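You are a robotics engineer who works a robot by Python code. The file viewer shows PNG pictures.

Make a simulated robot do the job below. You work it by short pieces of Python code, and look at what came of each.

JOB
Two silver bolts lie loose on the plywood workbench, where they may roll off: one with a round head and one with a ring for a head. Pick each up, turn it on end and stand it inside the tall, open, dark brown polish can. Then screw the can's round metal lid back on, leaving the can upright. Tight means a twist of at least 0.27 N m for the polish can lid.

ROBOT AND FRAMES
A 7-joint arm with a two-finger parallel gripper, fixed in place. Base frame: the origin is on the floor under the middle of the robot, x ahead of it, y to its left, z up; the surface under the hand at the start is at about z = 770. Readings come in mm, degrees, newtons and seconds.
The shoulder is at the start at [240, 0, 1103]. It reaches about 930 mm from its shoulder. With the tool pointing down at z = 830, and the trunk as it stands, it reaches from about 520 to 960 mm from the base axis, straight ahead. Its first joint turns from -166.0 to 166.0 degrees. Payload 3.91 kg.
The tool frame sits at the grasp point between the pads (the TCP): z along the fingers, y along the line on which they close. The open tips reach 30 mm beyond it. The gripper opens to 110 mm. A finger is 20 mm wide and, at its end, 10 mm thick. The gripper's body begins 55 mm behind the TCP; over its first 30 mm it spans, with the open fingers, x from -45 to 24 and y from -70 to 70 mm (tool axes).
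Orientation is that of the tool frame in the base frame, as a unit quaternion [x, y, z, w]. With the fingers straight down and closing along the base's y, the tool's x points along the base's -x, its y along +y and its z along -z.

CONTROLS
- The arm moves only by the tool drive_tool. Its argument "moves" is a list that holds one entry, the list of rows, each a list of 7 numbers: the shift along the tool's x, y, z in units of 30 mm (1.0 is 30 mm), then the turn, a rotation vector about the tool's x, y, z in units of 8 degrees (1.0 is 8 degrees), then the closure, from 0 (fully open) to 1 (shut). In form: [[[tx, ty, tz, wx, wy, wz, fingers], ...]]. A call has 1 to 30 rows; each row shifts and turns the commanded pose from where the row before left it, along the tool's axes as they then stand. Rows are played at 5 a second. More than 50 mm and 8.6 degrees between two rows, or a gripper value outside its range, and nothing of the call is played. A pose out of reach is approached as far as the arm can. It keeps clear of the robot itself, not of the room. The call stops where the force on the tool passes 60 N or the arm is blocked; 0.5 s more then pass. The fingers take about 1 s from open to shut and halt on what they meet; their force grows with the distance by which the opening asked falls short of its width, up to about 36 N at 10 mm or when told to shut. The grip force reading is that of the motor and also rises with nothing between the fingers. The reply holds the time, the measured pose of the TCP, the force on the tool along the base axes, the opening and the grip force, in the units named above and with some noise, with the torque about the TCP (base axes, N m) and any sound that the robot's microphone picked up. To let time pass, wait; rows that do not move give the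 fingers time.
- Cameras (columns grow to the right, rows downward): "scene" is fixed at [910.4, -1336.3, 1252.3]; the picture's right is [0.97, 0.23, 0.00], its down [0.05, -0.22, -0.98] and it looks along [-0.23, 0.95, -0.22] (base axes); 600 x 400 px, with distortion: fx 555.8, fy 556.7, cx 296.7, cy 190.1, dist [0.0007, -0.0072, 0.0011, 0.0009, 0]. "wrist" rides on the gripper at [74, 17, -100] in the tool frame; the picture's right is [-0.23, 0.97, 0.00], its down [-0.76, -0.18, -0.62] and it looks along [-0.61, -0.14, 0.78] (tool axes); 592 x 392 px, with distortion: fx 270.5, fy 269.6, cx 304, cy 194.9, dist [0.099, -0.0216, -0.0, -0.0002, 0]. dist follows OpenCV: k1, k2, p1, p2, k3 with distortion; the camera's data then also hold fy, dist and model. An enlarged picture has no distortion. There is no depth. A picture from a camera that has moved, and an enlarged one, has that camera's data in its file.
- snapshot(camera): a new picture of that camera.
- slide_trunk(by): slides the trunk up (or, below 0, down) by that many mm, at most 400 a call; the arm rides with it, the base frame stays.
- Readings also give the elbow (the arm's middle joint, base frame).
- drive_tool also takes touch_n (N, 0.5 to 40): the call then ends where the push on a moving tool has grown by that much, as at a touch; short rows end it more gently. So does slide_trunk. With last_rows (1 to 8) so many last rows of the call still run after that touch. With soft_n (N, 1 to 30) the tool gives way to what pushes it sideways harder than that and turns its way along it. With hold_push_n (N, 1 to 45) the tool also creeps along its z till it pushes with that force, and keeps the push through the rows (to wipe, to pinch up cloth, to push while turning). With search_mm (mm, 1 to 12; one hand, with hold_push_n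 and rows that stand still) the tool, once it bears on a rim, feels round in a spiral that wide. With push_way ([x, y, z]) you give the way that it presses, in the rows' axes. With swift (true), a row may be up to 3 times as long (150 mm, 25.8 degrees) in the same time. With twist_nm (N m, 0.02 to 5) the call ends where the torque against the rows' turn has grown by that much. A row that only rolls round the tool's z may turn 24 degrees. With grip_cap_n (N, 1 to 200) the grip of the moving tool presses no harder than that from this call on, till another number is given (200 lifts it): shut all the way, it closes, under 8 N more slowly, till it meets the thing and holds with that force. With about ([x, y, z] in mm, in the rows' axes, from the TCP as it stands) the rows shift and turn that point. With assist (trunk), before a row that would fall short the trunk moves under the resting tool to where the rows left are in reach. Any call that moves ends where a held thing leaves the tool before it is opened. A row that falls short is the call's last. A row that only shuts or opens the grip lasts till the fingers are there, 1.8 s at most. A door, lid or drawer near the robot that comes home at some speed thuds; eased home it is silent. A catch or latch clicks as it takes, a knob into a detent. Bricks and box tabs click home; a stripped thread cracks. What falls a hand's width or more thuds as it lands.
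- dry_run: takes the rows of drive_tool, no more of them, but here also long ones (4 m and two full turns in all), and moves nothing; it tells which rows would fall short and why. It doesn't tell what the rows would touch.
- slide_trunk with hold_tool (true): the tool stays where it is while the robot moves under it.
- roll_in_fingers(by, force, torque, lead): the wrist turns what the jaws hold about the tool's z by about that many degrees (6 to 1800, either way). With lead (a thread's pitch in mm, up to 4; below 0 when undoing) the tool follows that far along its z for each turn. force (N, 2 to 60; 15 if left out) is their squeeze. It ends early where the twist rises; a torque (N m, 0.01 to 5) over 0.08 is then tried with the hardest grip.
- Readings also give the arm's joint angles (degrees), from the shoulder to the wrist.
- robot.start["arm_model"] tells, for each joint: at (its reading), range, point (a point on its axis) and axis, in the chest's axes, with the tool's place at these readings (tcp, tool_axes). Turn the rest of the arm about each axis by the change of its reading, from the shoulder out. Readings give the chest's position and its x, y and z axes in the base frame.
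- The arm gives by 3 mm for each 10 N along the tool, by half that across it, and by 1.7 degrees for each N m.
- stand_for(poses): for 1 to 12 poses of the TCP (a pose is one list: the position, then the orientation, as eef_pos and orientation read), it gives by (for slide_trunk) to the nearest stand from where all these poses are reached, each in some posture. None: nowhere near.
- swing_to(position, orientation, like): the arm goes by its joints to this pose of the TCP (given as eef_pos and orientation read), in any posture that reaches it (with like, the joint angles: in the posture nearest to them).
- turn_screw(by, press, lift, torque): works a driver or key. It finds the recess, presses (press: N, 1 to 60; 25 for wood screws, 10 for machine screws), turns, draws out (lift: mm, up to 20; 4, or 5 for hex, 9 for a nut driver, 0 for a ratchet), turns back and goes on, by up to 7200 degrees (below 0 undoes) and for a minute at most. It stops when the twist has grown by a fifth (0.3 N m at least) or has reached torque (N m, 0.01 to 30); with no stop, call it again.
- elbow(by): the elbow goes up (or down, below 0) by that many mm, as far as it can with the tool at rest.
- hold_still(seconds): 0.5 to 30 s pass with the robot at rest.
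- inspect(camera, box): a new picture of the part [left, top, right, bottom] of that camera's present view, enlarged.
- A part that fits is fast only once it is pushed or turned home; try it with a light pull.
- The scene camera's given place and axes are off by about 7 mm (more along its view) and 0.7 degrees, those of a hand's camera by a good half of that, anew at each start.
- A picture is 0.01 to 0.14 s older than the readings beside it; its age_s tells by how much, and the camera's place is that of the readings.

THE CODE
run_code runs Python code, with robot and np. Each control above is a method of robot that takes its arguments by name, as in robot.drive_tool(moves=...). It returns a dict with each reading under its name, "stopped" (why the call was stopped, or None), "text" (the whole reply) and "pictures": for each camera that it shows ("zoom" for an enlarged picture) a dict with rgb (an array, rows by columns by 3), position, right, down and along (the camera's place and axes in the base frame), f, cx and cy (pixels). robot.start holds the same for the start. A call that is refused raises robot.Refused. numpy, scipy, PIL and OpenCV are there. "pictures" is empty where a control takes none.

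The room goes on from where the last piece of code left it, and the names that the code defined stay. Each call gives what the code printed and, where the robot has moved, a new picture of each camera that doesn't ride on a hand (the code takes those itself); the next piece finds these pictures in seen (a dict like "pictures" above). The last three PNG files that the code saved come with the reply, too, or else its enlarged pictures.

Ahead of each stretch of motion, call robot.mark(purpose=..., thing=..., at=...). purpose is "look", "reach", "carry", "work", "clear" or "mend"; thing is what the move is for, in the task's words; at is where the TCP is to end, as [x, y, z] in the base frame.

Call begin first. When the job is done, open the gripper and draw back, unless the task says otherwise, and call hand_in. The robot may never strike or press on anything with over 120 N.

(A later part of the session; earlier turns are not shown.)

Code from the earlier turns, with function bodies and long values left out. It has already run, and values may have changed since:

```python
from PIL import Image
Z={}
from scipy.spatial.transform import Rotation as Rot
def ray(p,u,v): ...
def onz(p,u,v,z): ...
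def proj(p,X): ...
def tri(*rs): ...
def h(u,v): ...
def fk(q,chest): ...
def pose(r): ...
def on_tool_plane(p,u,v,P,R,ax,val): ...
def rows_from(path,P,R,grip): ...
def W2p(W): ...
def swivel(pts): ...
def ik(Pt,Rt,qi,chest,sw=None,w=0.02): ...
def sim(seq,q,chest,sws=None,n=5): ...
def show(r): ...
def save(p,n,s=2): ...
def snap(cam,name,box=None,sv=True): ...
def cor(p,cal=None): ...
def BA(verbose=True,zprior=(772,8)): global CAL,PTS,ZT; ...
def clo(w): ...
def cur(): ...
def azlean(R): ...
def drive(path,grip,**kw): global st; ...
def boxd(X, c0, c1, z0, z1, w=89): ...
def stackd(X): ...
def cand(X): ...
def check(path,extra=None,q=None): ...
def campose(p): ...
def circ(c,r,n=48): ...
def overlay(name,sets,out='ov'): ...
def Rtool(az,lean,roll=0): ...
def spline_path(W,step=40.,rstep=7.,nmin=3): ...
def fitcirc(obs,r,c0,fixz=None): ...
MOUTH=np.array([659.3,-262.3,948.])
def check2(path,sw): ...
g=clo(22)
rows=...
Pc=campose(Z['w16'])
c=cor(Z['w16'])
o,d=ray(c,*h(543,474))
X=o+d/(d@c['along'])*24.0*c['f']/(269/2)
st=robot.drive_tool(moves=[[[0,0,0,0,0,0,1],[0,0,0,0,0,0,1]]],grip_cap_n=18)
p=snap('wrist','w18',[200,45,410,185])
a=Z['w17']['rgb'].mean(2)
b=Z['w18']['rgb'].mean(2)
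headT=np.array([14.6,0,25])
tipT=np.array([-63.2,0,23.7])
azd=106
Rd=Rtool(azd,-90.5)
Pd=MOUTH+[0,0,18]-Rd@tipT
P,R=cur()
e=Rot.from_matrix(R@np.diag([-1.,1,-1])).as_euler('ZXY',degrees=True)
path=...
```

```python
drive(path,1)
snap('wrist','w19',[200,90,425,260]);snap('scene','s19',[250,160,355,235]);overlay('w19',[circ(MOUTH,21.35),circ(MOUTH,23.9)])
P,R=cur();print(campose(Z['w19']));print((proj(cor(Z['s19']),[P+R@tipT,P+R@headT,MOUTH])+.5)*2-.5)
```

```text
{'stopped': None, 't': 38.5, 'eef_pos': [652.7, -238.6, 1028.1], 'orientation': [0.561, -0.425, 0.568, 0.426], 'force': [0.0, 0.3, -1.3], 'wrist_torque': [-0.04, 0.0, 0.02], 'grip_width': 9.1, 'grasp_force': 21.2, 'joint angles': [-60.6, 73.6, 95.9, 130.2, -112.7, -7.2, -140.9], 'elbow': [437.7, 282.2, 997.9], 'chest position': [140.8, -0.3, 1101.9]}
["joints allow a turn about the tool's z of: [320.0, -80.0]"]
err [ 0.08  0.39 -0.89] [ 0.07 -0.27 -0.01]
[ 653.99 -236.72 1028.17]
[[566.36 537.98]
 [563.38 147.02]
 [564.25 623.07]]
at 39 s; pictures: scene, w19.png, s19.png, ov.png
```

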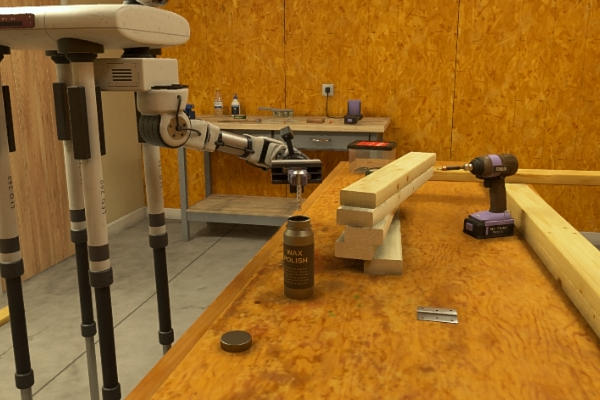

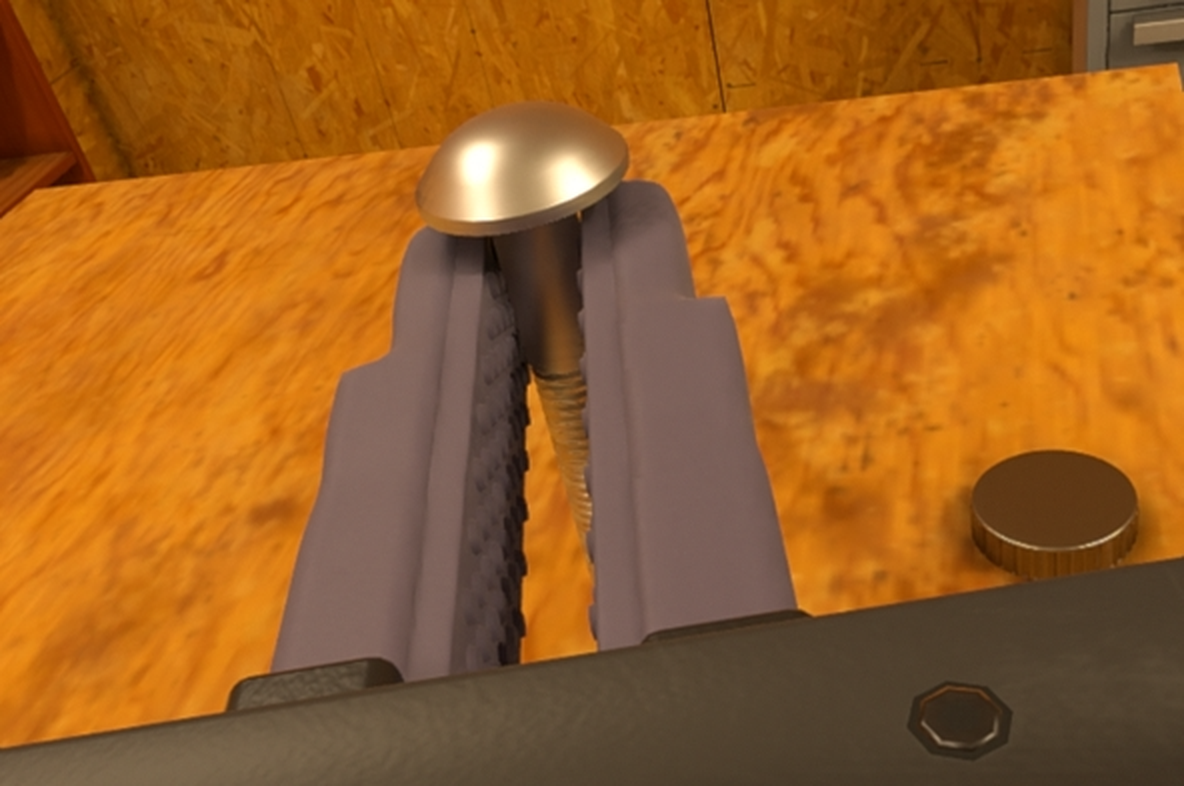

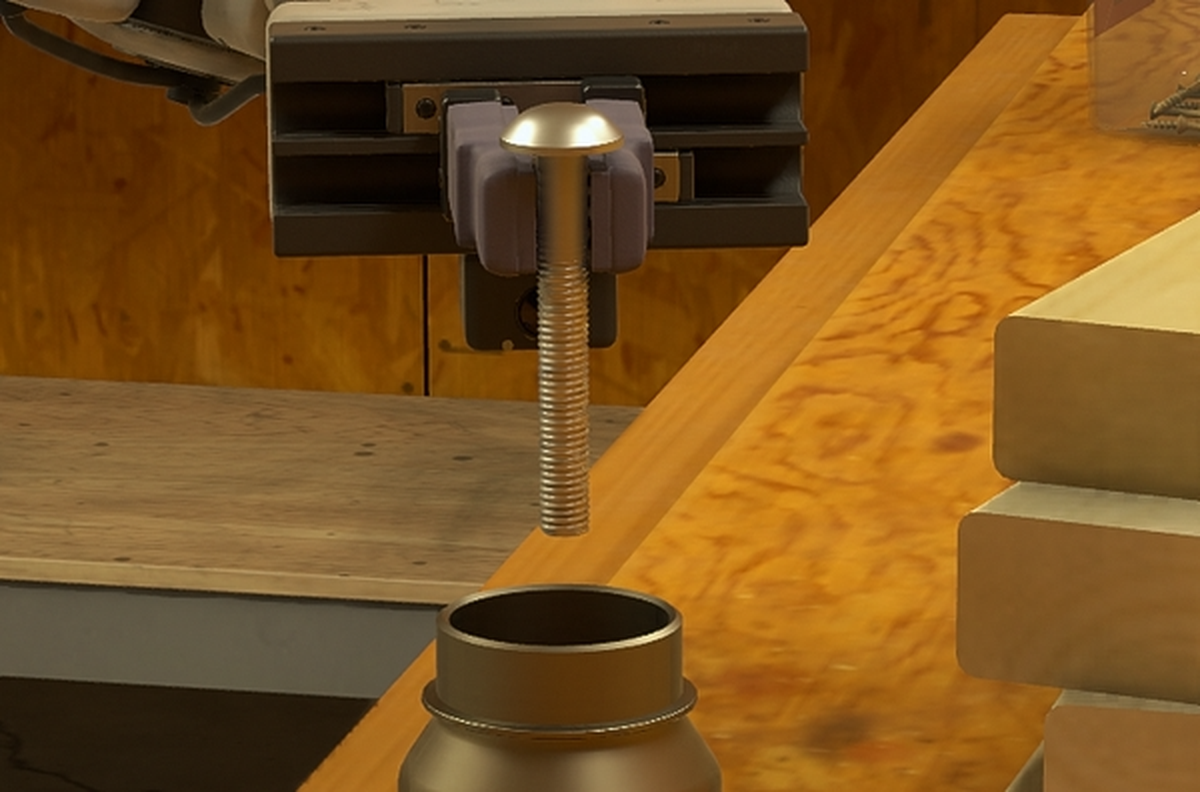

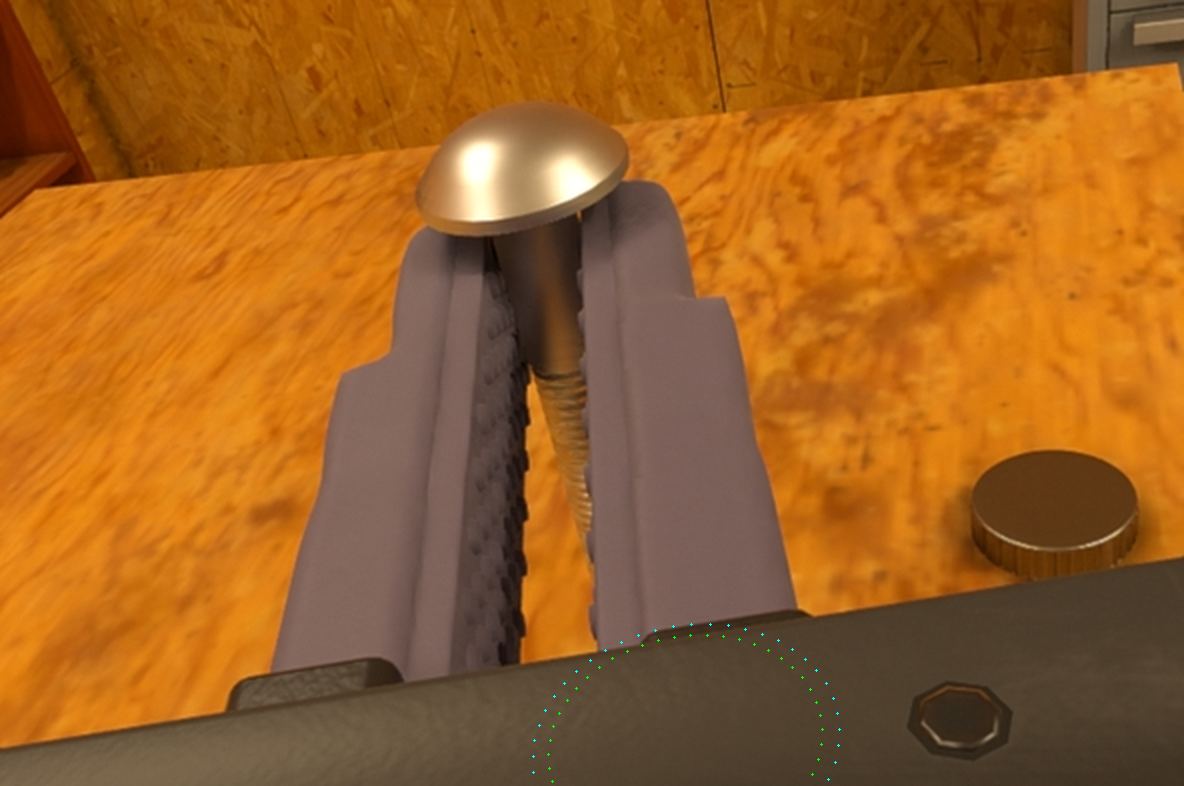

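```python
Pt=np.array([652.0,-238.7,961.7])
robot.mark(purpose='carry',thing='bolt with a round head',at=Pt.tolist())
drive([(P+(Pt-P)*np.array([min(1,3*s),min(1,3*s),s]),Rd) for s in (.08,.24,.43,.62,.79,.91,.97,1)],1)
snap('wrist','w20',[200,90,425,260]);snap('scene','s20',[260,180,340,235]);overlay('w20',[circ(MOUTH,21.35),circ(MOUTH,23.9)])
```

```text
{'stopped': None, 't': 40.6, 'eef_pos': [651.9, -239.5, 962.0], 'orientation': [0.563, -0.424, 0.566, 0.429], 'force': [-0.6, -0.1, -0.8], 'wrist_torque': [0.02, 0.01, 0.0], 'grip_width': 9.1, 'grasp_force': 21.5, 'joint angles': [-64.1, 60.2, 100.9, 126.8, -110.7, -14.4, -130.2], 'elbow': [405.9, 262.6, 919.4], 'chest position': [140.5, -0.4, 1101.9]}
["joints allow a turn about the tool's z of: [310.0, -90.0]"]
err [-0.1 -0.8  0.3] [ 0.01  0.19 -0.15]
at 41 s; pictures: scene, w20.png, s20.png, ov.png
```

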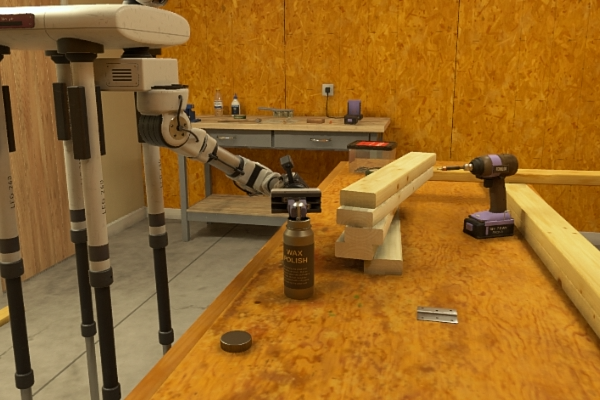

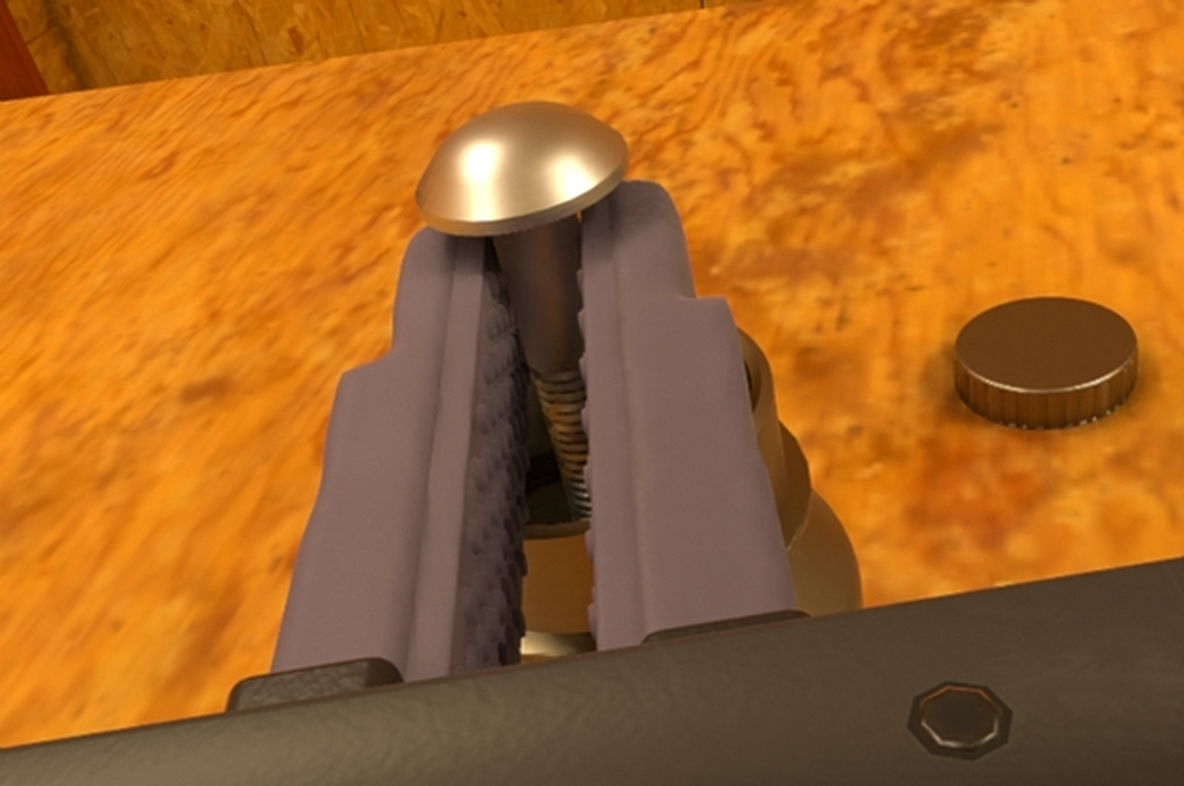

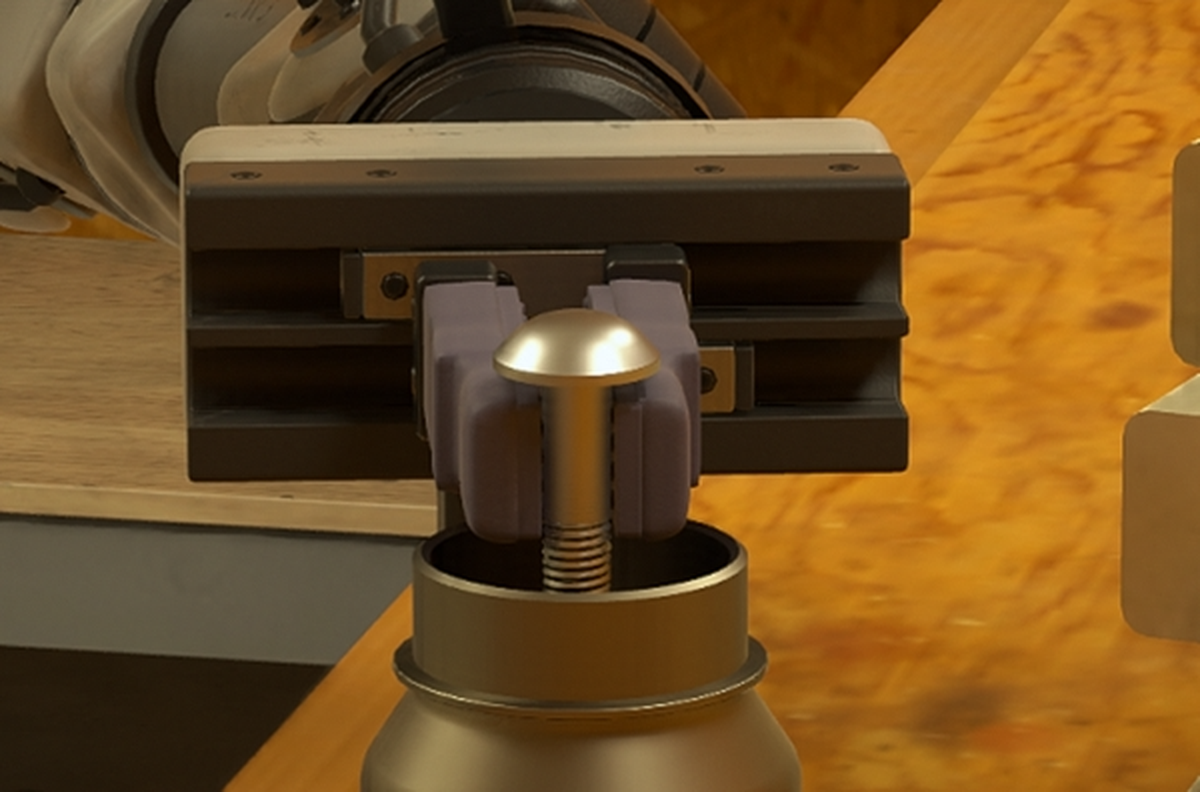

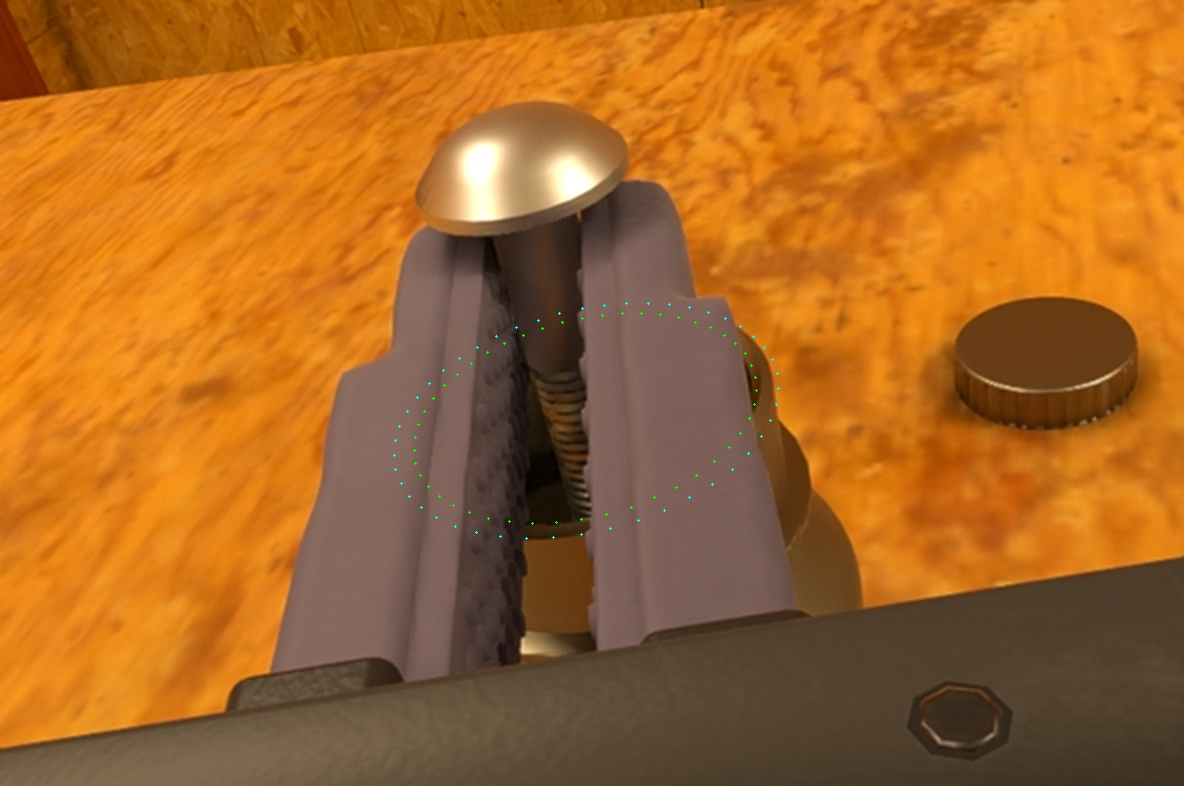

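```python
robot.mark(purpose='clear',thing='bolt with a round head',at=st['eef_pos'])
st=robot.drive_tool(moves=[[[0,0,0,0,0,0,clo(36)]]]);show(st)
snap('wrist','w21',[200,110,440,270]);snap('scene','s21',[240,185,360,305]);overlay('w21',[circ(MOUTH,21.35),circ(MOUTH,23.9)])
```

```text
{'stopped': None, 't': 41.3, 'eef_pos': [651.9, -239.5, 961.9], 'orientation': [0.563, -0.424, 0.566, 0.429], 'force': [-1.2, -0.2, -0.6], 'wrist_torque': [0.03, -0.02, -0.02], 'grip_width': 36.6, 'grasp_force': 0.0, 'joint angles': [-64.1, 60.2, 100.9, 126.8, -110.7, -14.3, -130.2], 'elbow': [405.9, 262.6, 919.4], 'chest position': [140.5, -0.4, 1101.9]}
['mean force: [-0.02, -0.08, -0.59]', "joints allow a turn about the tool's z of: [310.0, -90.0]"]
at 41 s; pictures: scene, w21.png, s21.png, ov.png
```

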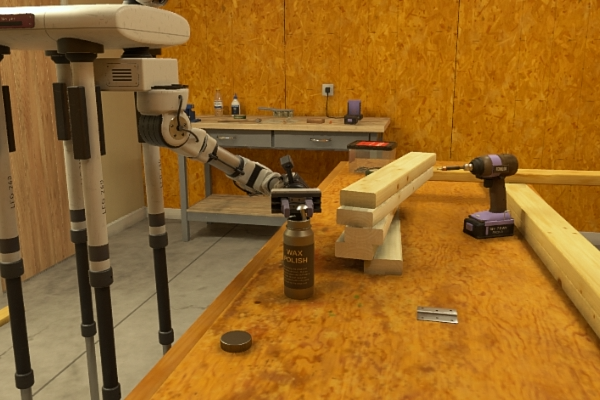

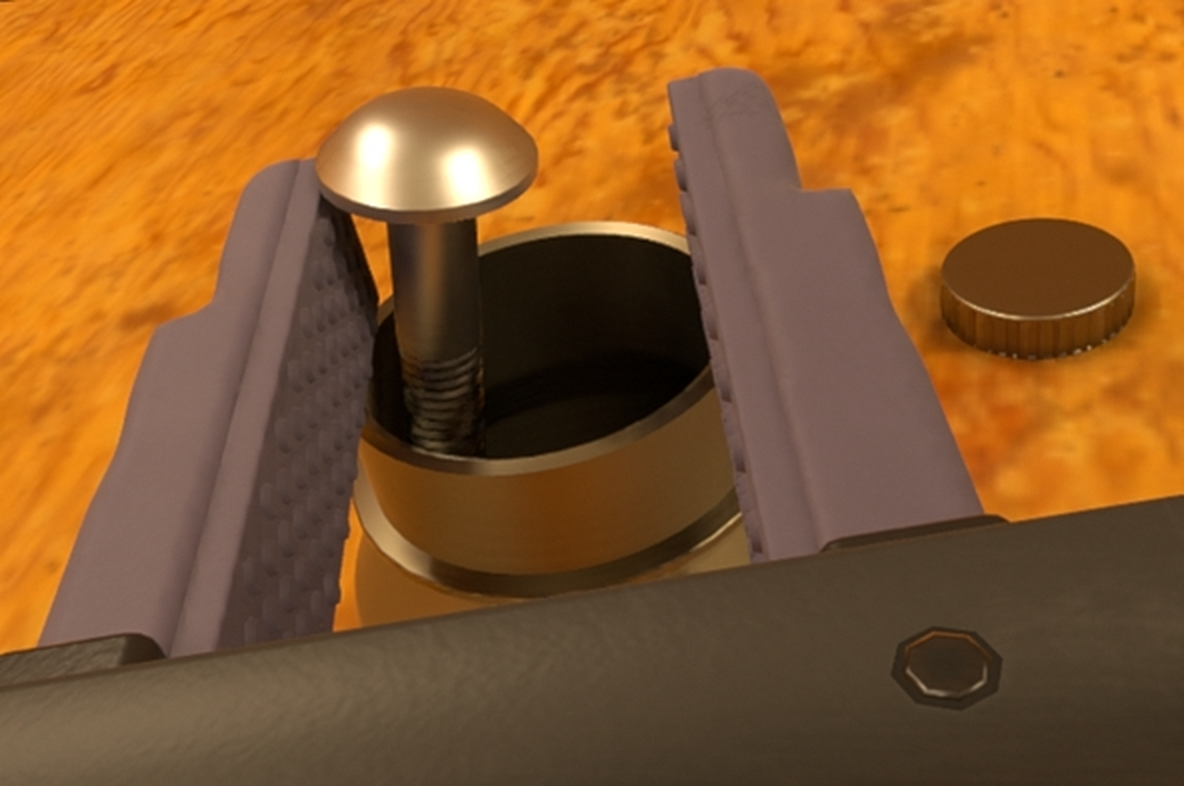

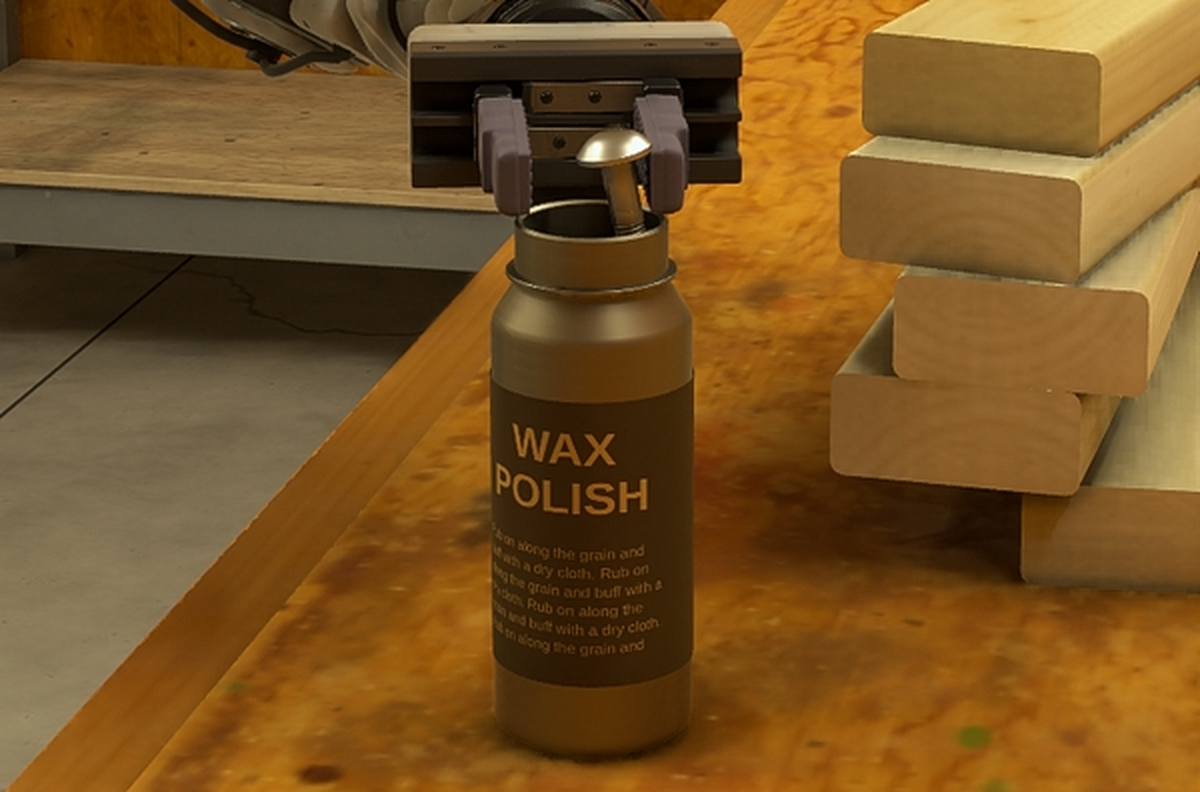

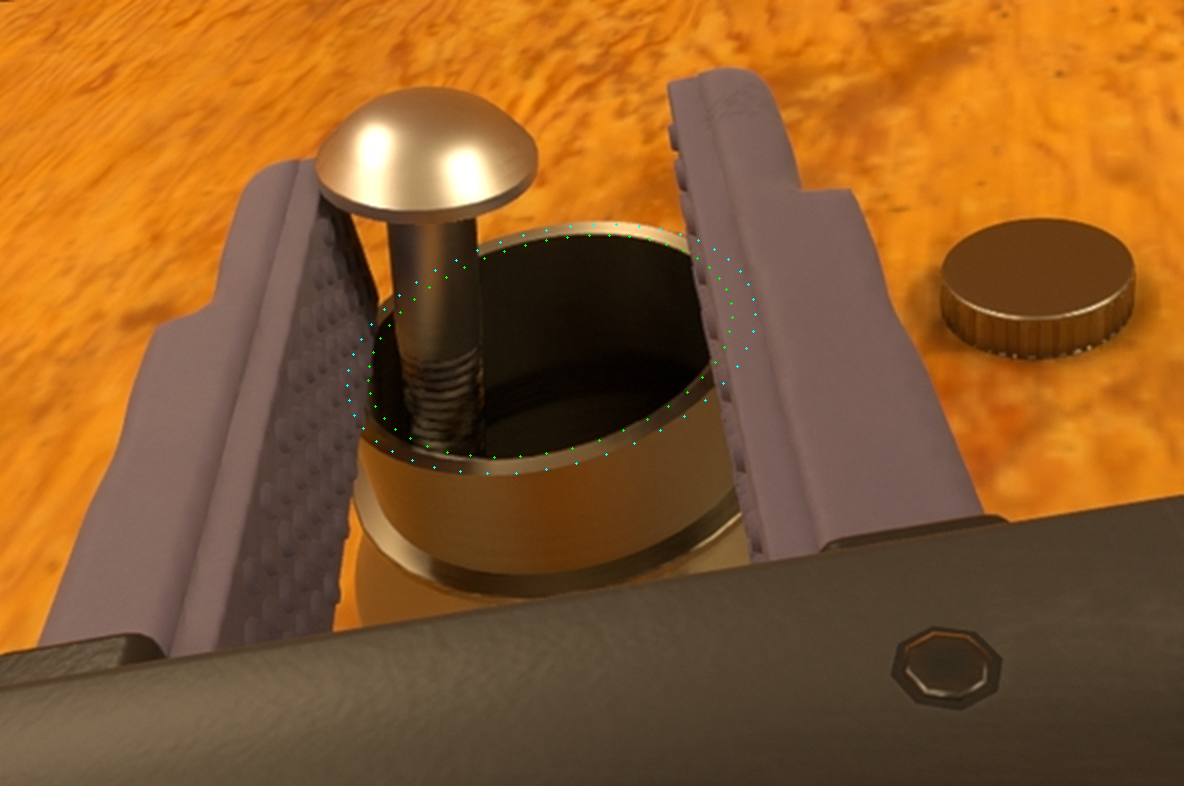

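```python
snap('scene','s22',[275,195,325,230]);snap('wrist','w22',[240,115,375,205])
P,R=cur();a0,l0=azlean(R)
cT=np.array([10,-18.3,25]);C0=P+R@cT
path=[]
betas=[3,9,16,23,30,37,44,50,54]
for i,b in enumerate(betas):
    s=min(1,(i+1)/3)
    Ri=Rtool(a0-6*b/54,l0+b);Ci=C0+s*(4*R[:,1]-2*R[:,2]+[0,0,0.8])
    path.append((Ci-Ri@cT,Ri))
check(path)
print(robot.dry_run(moves=[rows_from(path,P,R,clo(36))])['text'])
```

```text
[ 650 -239  963] [106 -87] q [ -63   67  102  128 -110  -12 -135] e0.0 hand-stack 32 arm-stack 52 hand-can 4 arm-can 65 low 141
[ 649 -237  966] [105 -81] q [ -60   79  103  129 -111   -7 -142] e0.0 hand-stack 31 arm-stack 57 hand-can 4 arm-can 71 low 150
[ 648 -236  970] [104 -74] q [ -57   91  104  130 -114   -5 -148] e0.0 hand-stack 38 arm-stack 61 hand-can 4 arm-can 77 low 161
[ 648 -236  973] [103 -67] q [ -54  101  104  130 -116   -6 -153] e0.0 hand-stack 48 arm-stack 68 hand-can 4 arm-can 81 low 172
[ 648 -236  976] [103 -60] q [ -52  107  103  129 -118  -10 -156] e0.0 hand-stack 52 arm-stack 77 hand-can 5 arm-can 85 low 173
[ 649 -236  980] [102 -53] q [ -50  113  102  127 -120  -15 -159] e0.0 hand-stack 63 arm-stack 87 hand-can 6 arm-can 89 low 174
[ 649 -237  983] [101 -46] q [ -48  117  101  126 -122  -21 -161] e0.0 hand-stack 77 arm-stack 98 hand-can 7 arm-can 93 low 175
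[ 650 -237  985] [100 -40] q [ -45  120  100  124 -124  -26 -162] e0.0 hand-stack 90 arm-stack 109 hand-can 8 arm-can 97 low 176
[ 650 -238  987] [100 -36] q [ -43  122  100  122 -125  -30 -163] e0.0 hand-stack 96 arm-stack 117 hand-can 9 arm-can 99 low 177
every row is in reach
at 41 s; pictures: scene, s22.png, w22.png
```

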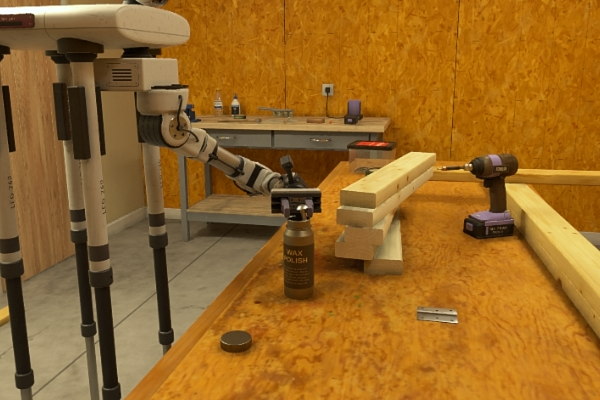

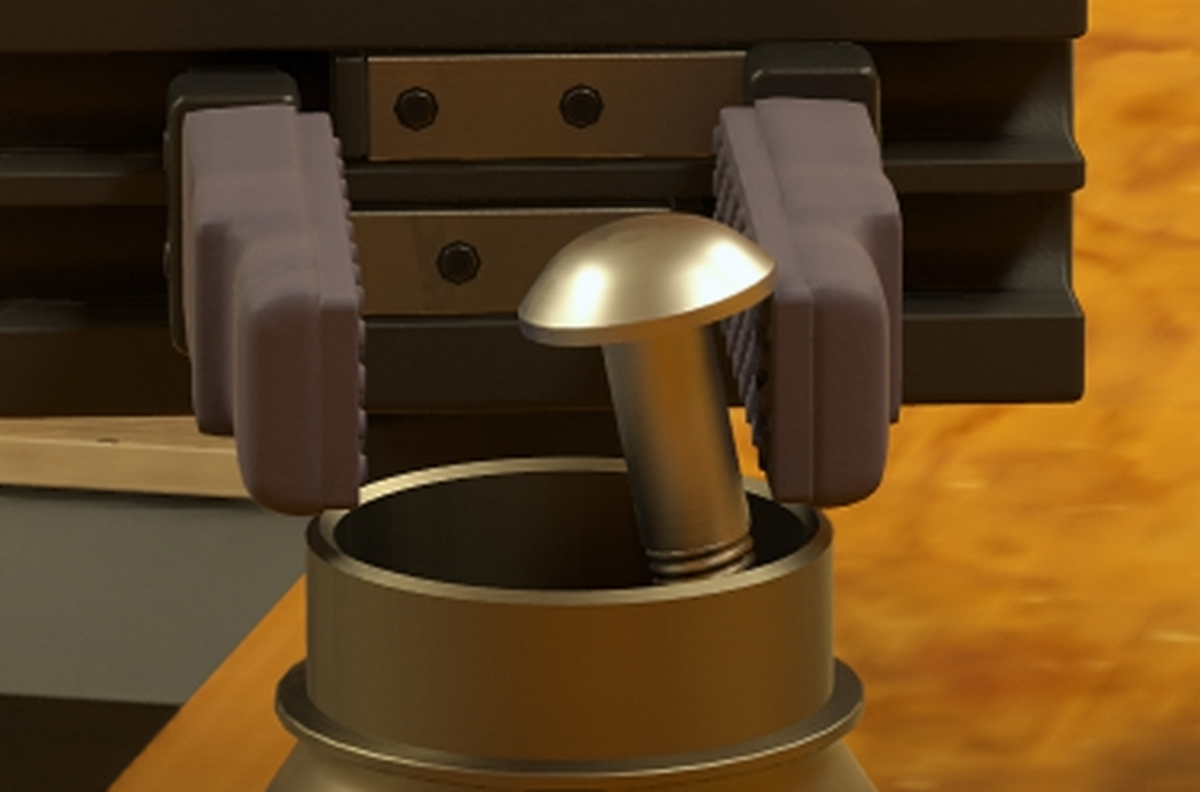

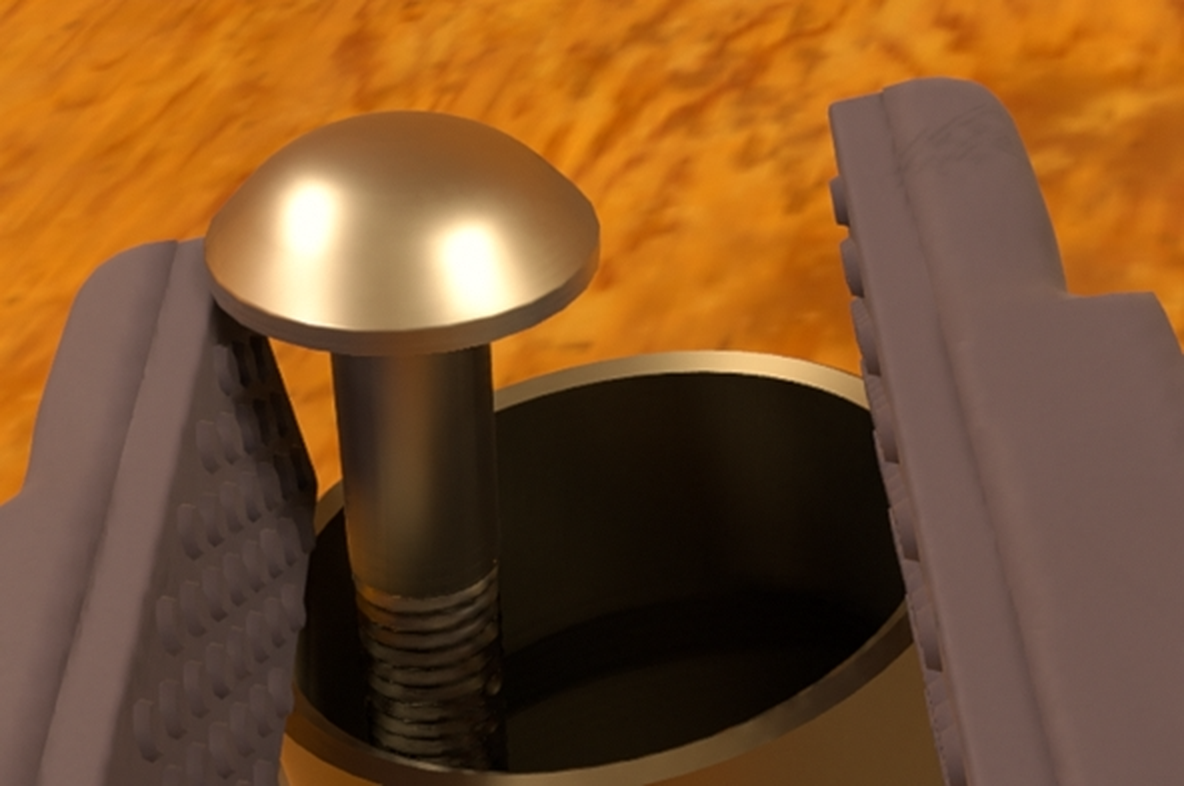

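```python
robot.mark(purpose='clear',thing='bolt with a round head',at=path[-1][0].tolist())
drive(path,clo(36))
snap('wrist','w23',[200,60,440,240]);snap('scene','s23',[240,185,360,305]);overlay('w23',[circ(MOUTH,21.35),circ(MOUTH,23.9)])
```

```text
{'stopped': None, 't': 43.5, 'eef_pos': [648.5, -237.8, 985.5], 'orientation': [0.73, -0.608, 0.24, 0.202], 'force': [-0.1, 0.1, 0.2], 'wrist_torque': [0.0, -0.03, 0.01], 'grip_width': 36.6, 'grasp_force': 0.1, 'joint angles': [-43.4, 121.7, 100.5, 122.6, -123.9, -29.6, -164.0], 'elbow': [486.7, 187.7, 1285.2], 'chest position': [140.4, -0.4, 1102.2]}
["joints allow a turn about the tool's z of: [350.0, -10.0]"]
err [-1.5   0.41 -1.5 ] [-0.14  0.15  0.51]
at 44 s; pictures: scene, w23.png, s23.png, ov.png
```

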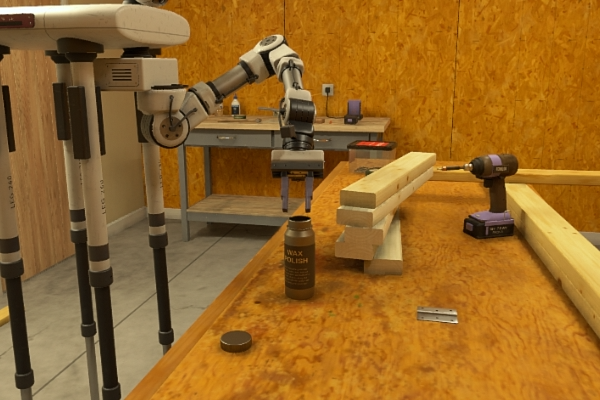

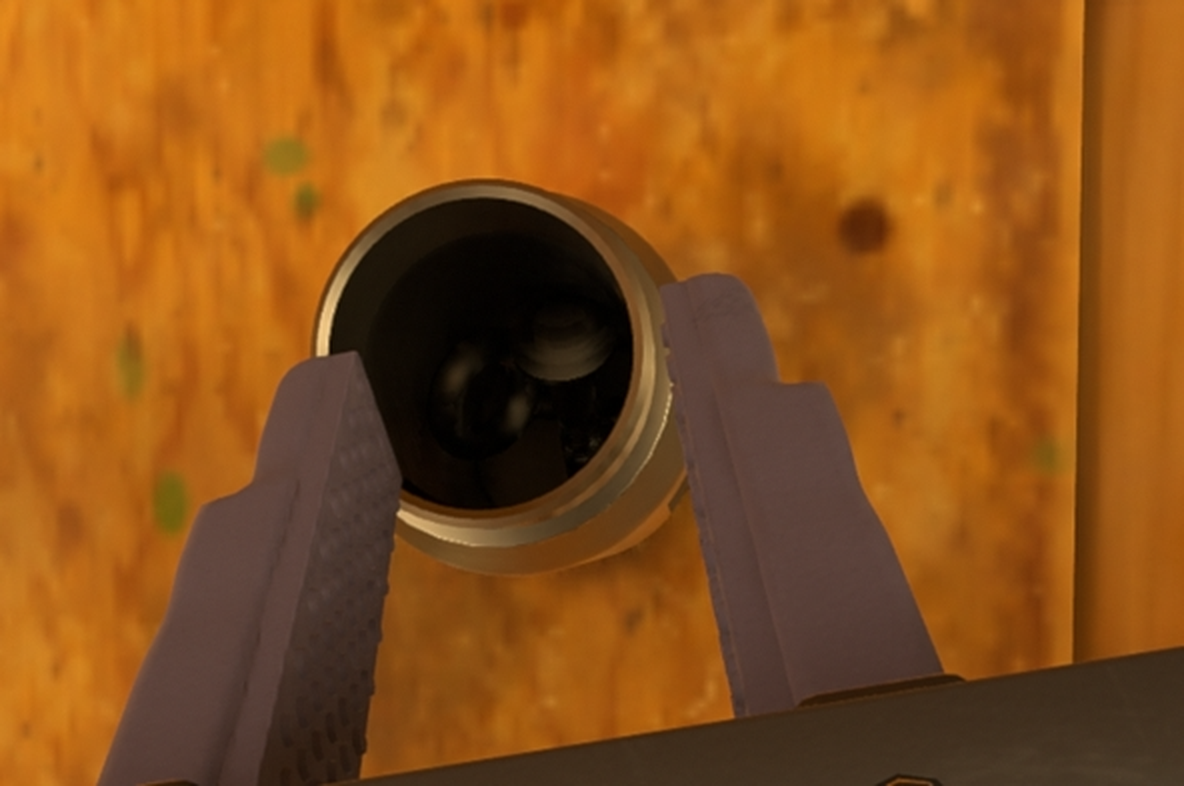

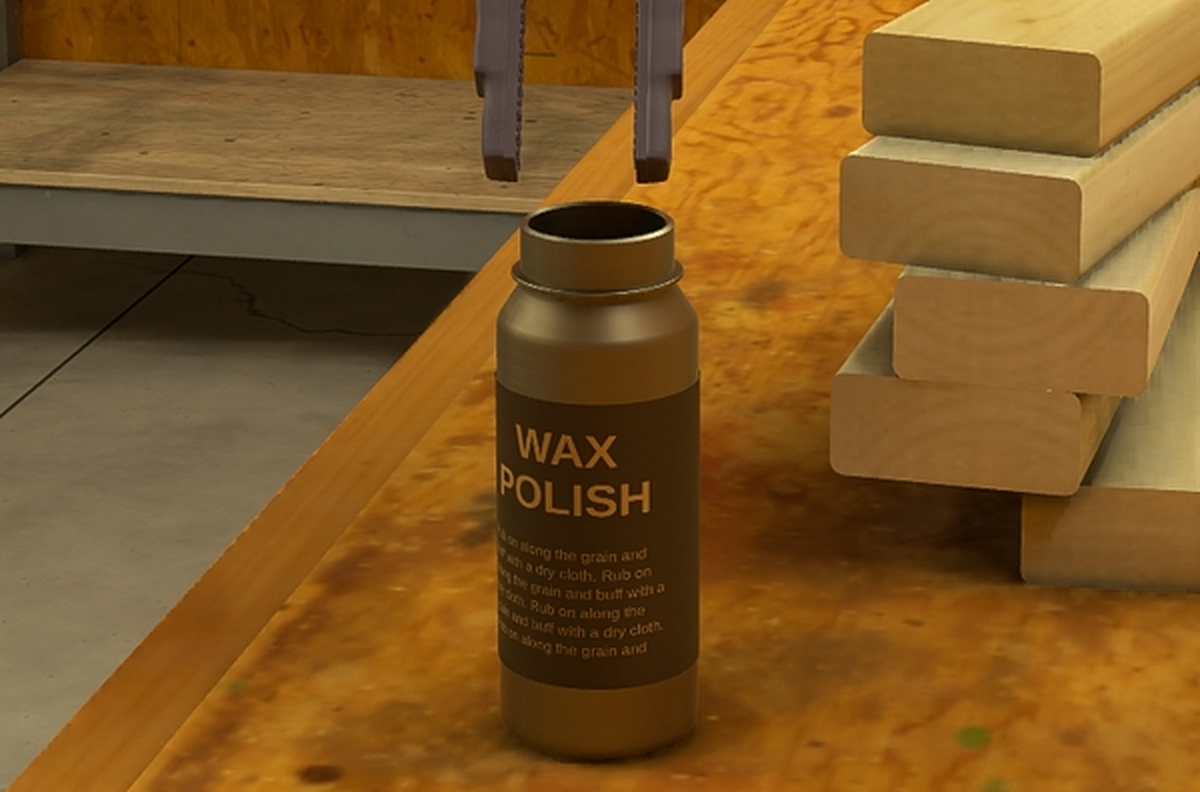

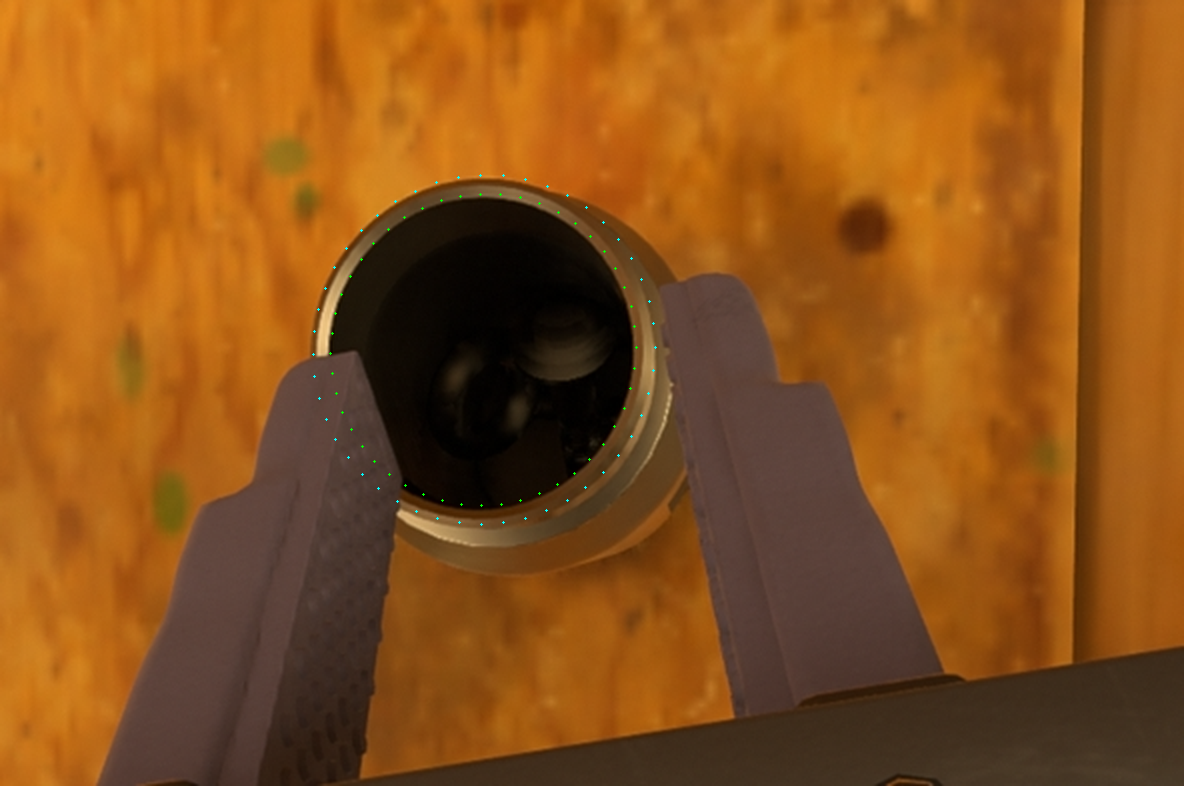

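```python
acc=np.mean([snap('wrist','w24',[272,115,332,170],sv=False)['rgb'].astype(float) for _ in range(4)],0)
Image.fromarray((np.clip(acc/90,0,1)**0.6*255).astype(np.uint8)).resize((1184,786),Image.LANCZOS).save('inside.png');print(Z['w24']['f'],Z['w24']['position'])
snap('scene','s24',[270,205,330,245]);snap('scene','slid',[211,324,262,358])
x=fitcirc([('w23',*q) for q in [(330,345),(345,283),(400,220),(478,197),(560,218),(615,278),(633,350),(615,425),(560,486),(480,510),(405,491)]],None,MOUTH,948)
print(campose(Z['w23']))
```

```text
1945.0 [ 631.2 -239.6 1110. ]
circ [ 659.66 -261.76  948.     21.41] res [-0.3   0.02  0.23  0.02  0.04 -0.11 -0.08 -0.02  0.08  0.07  0.06]
[ 648.59 -237.31  986.  ]
at 44 s; pictures: inside.png, s24.png, slid.png
```

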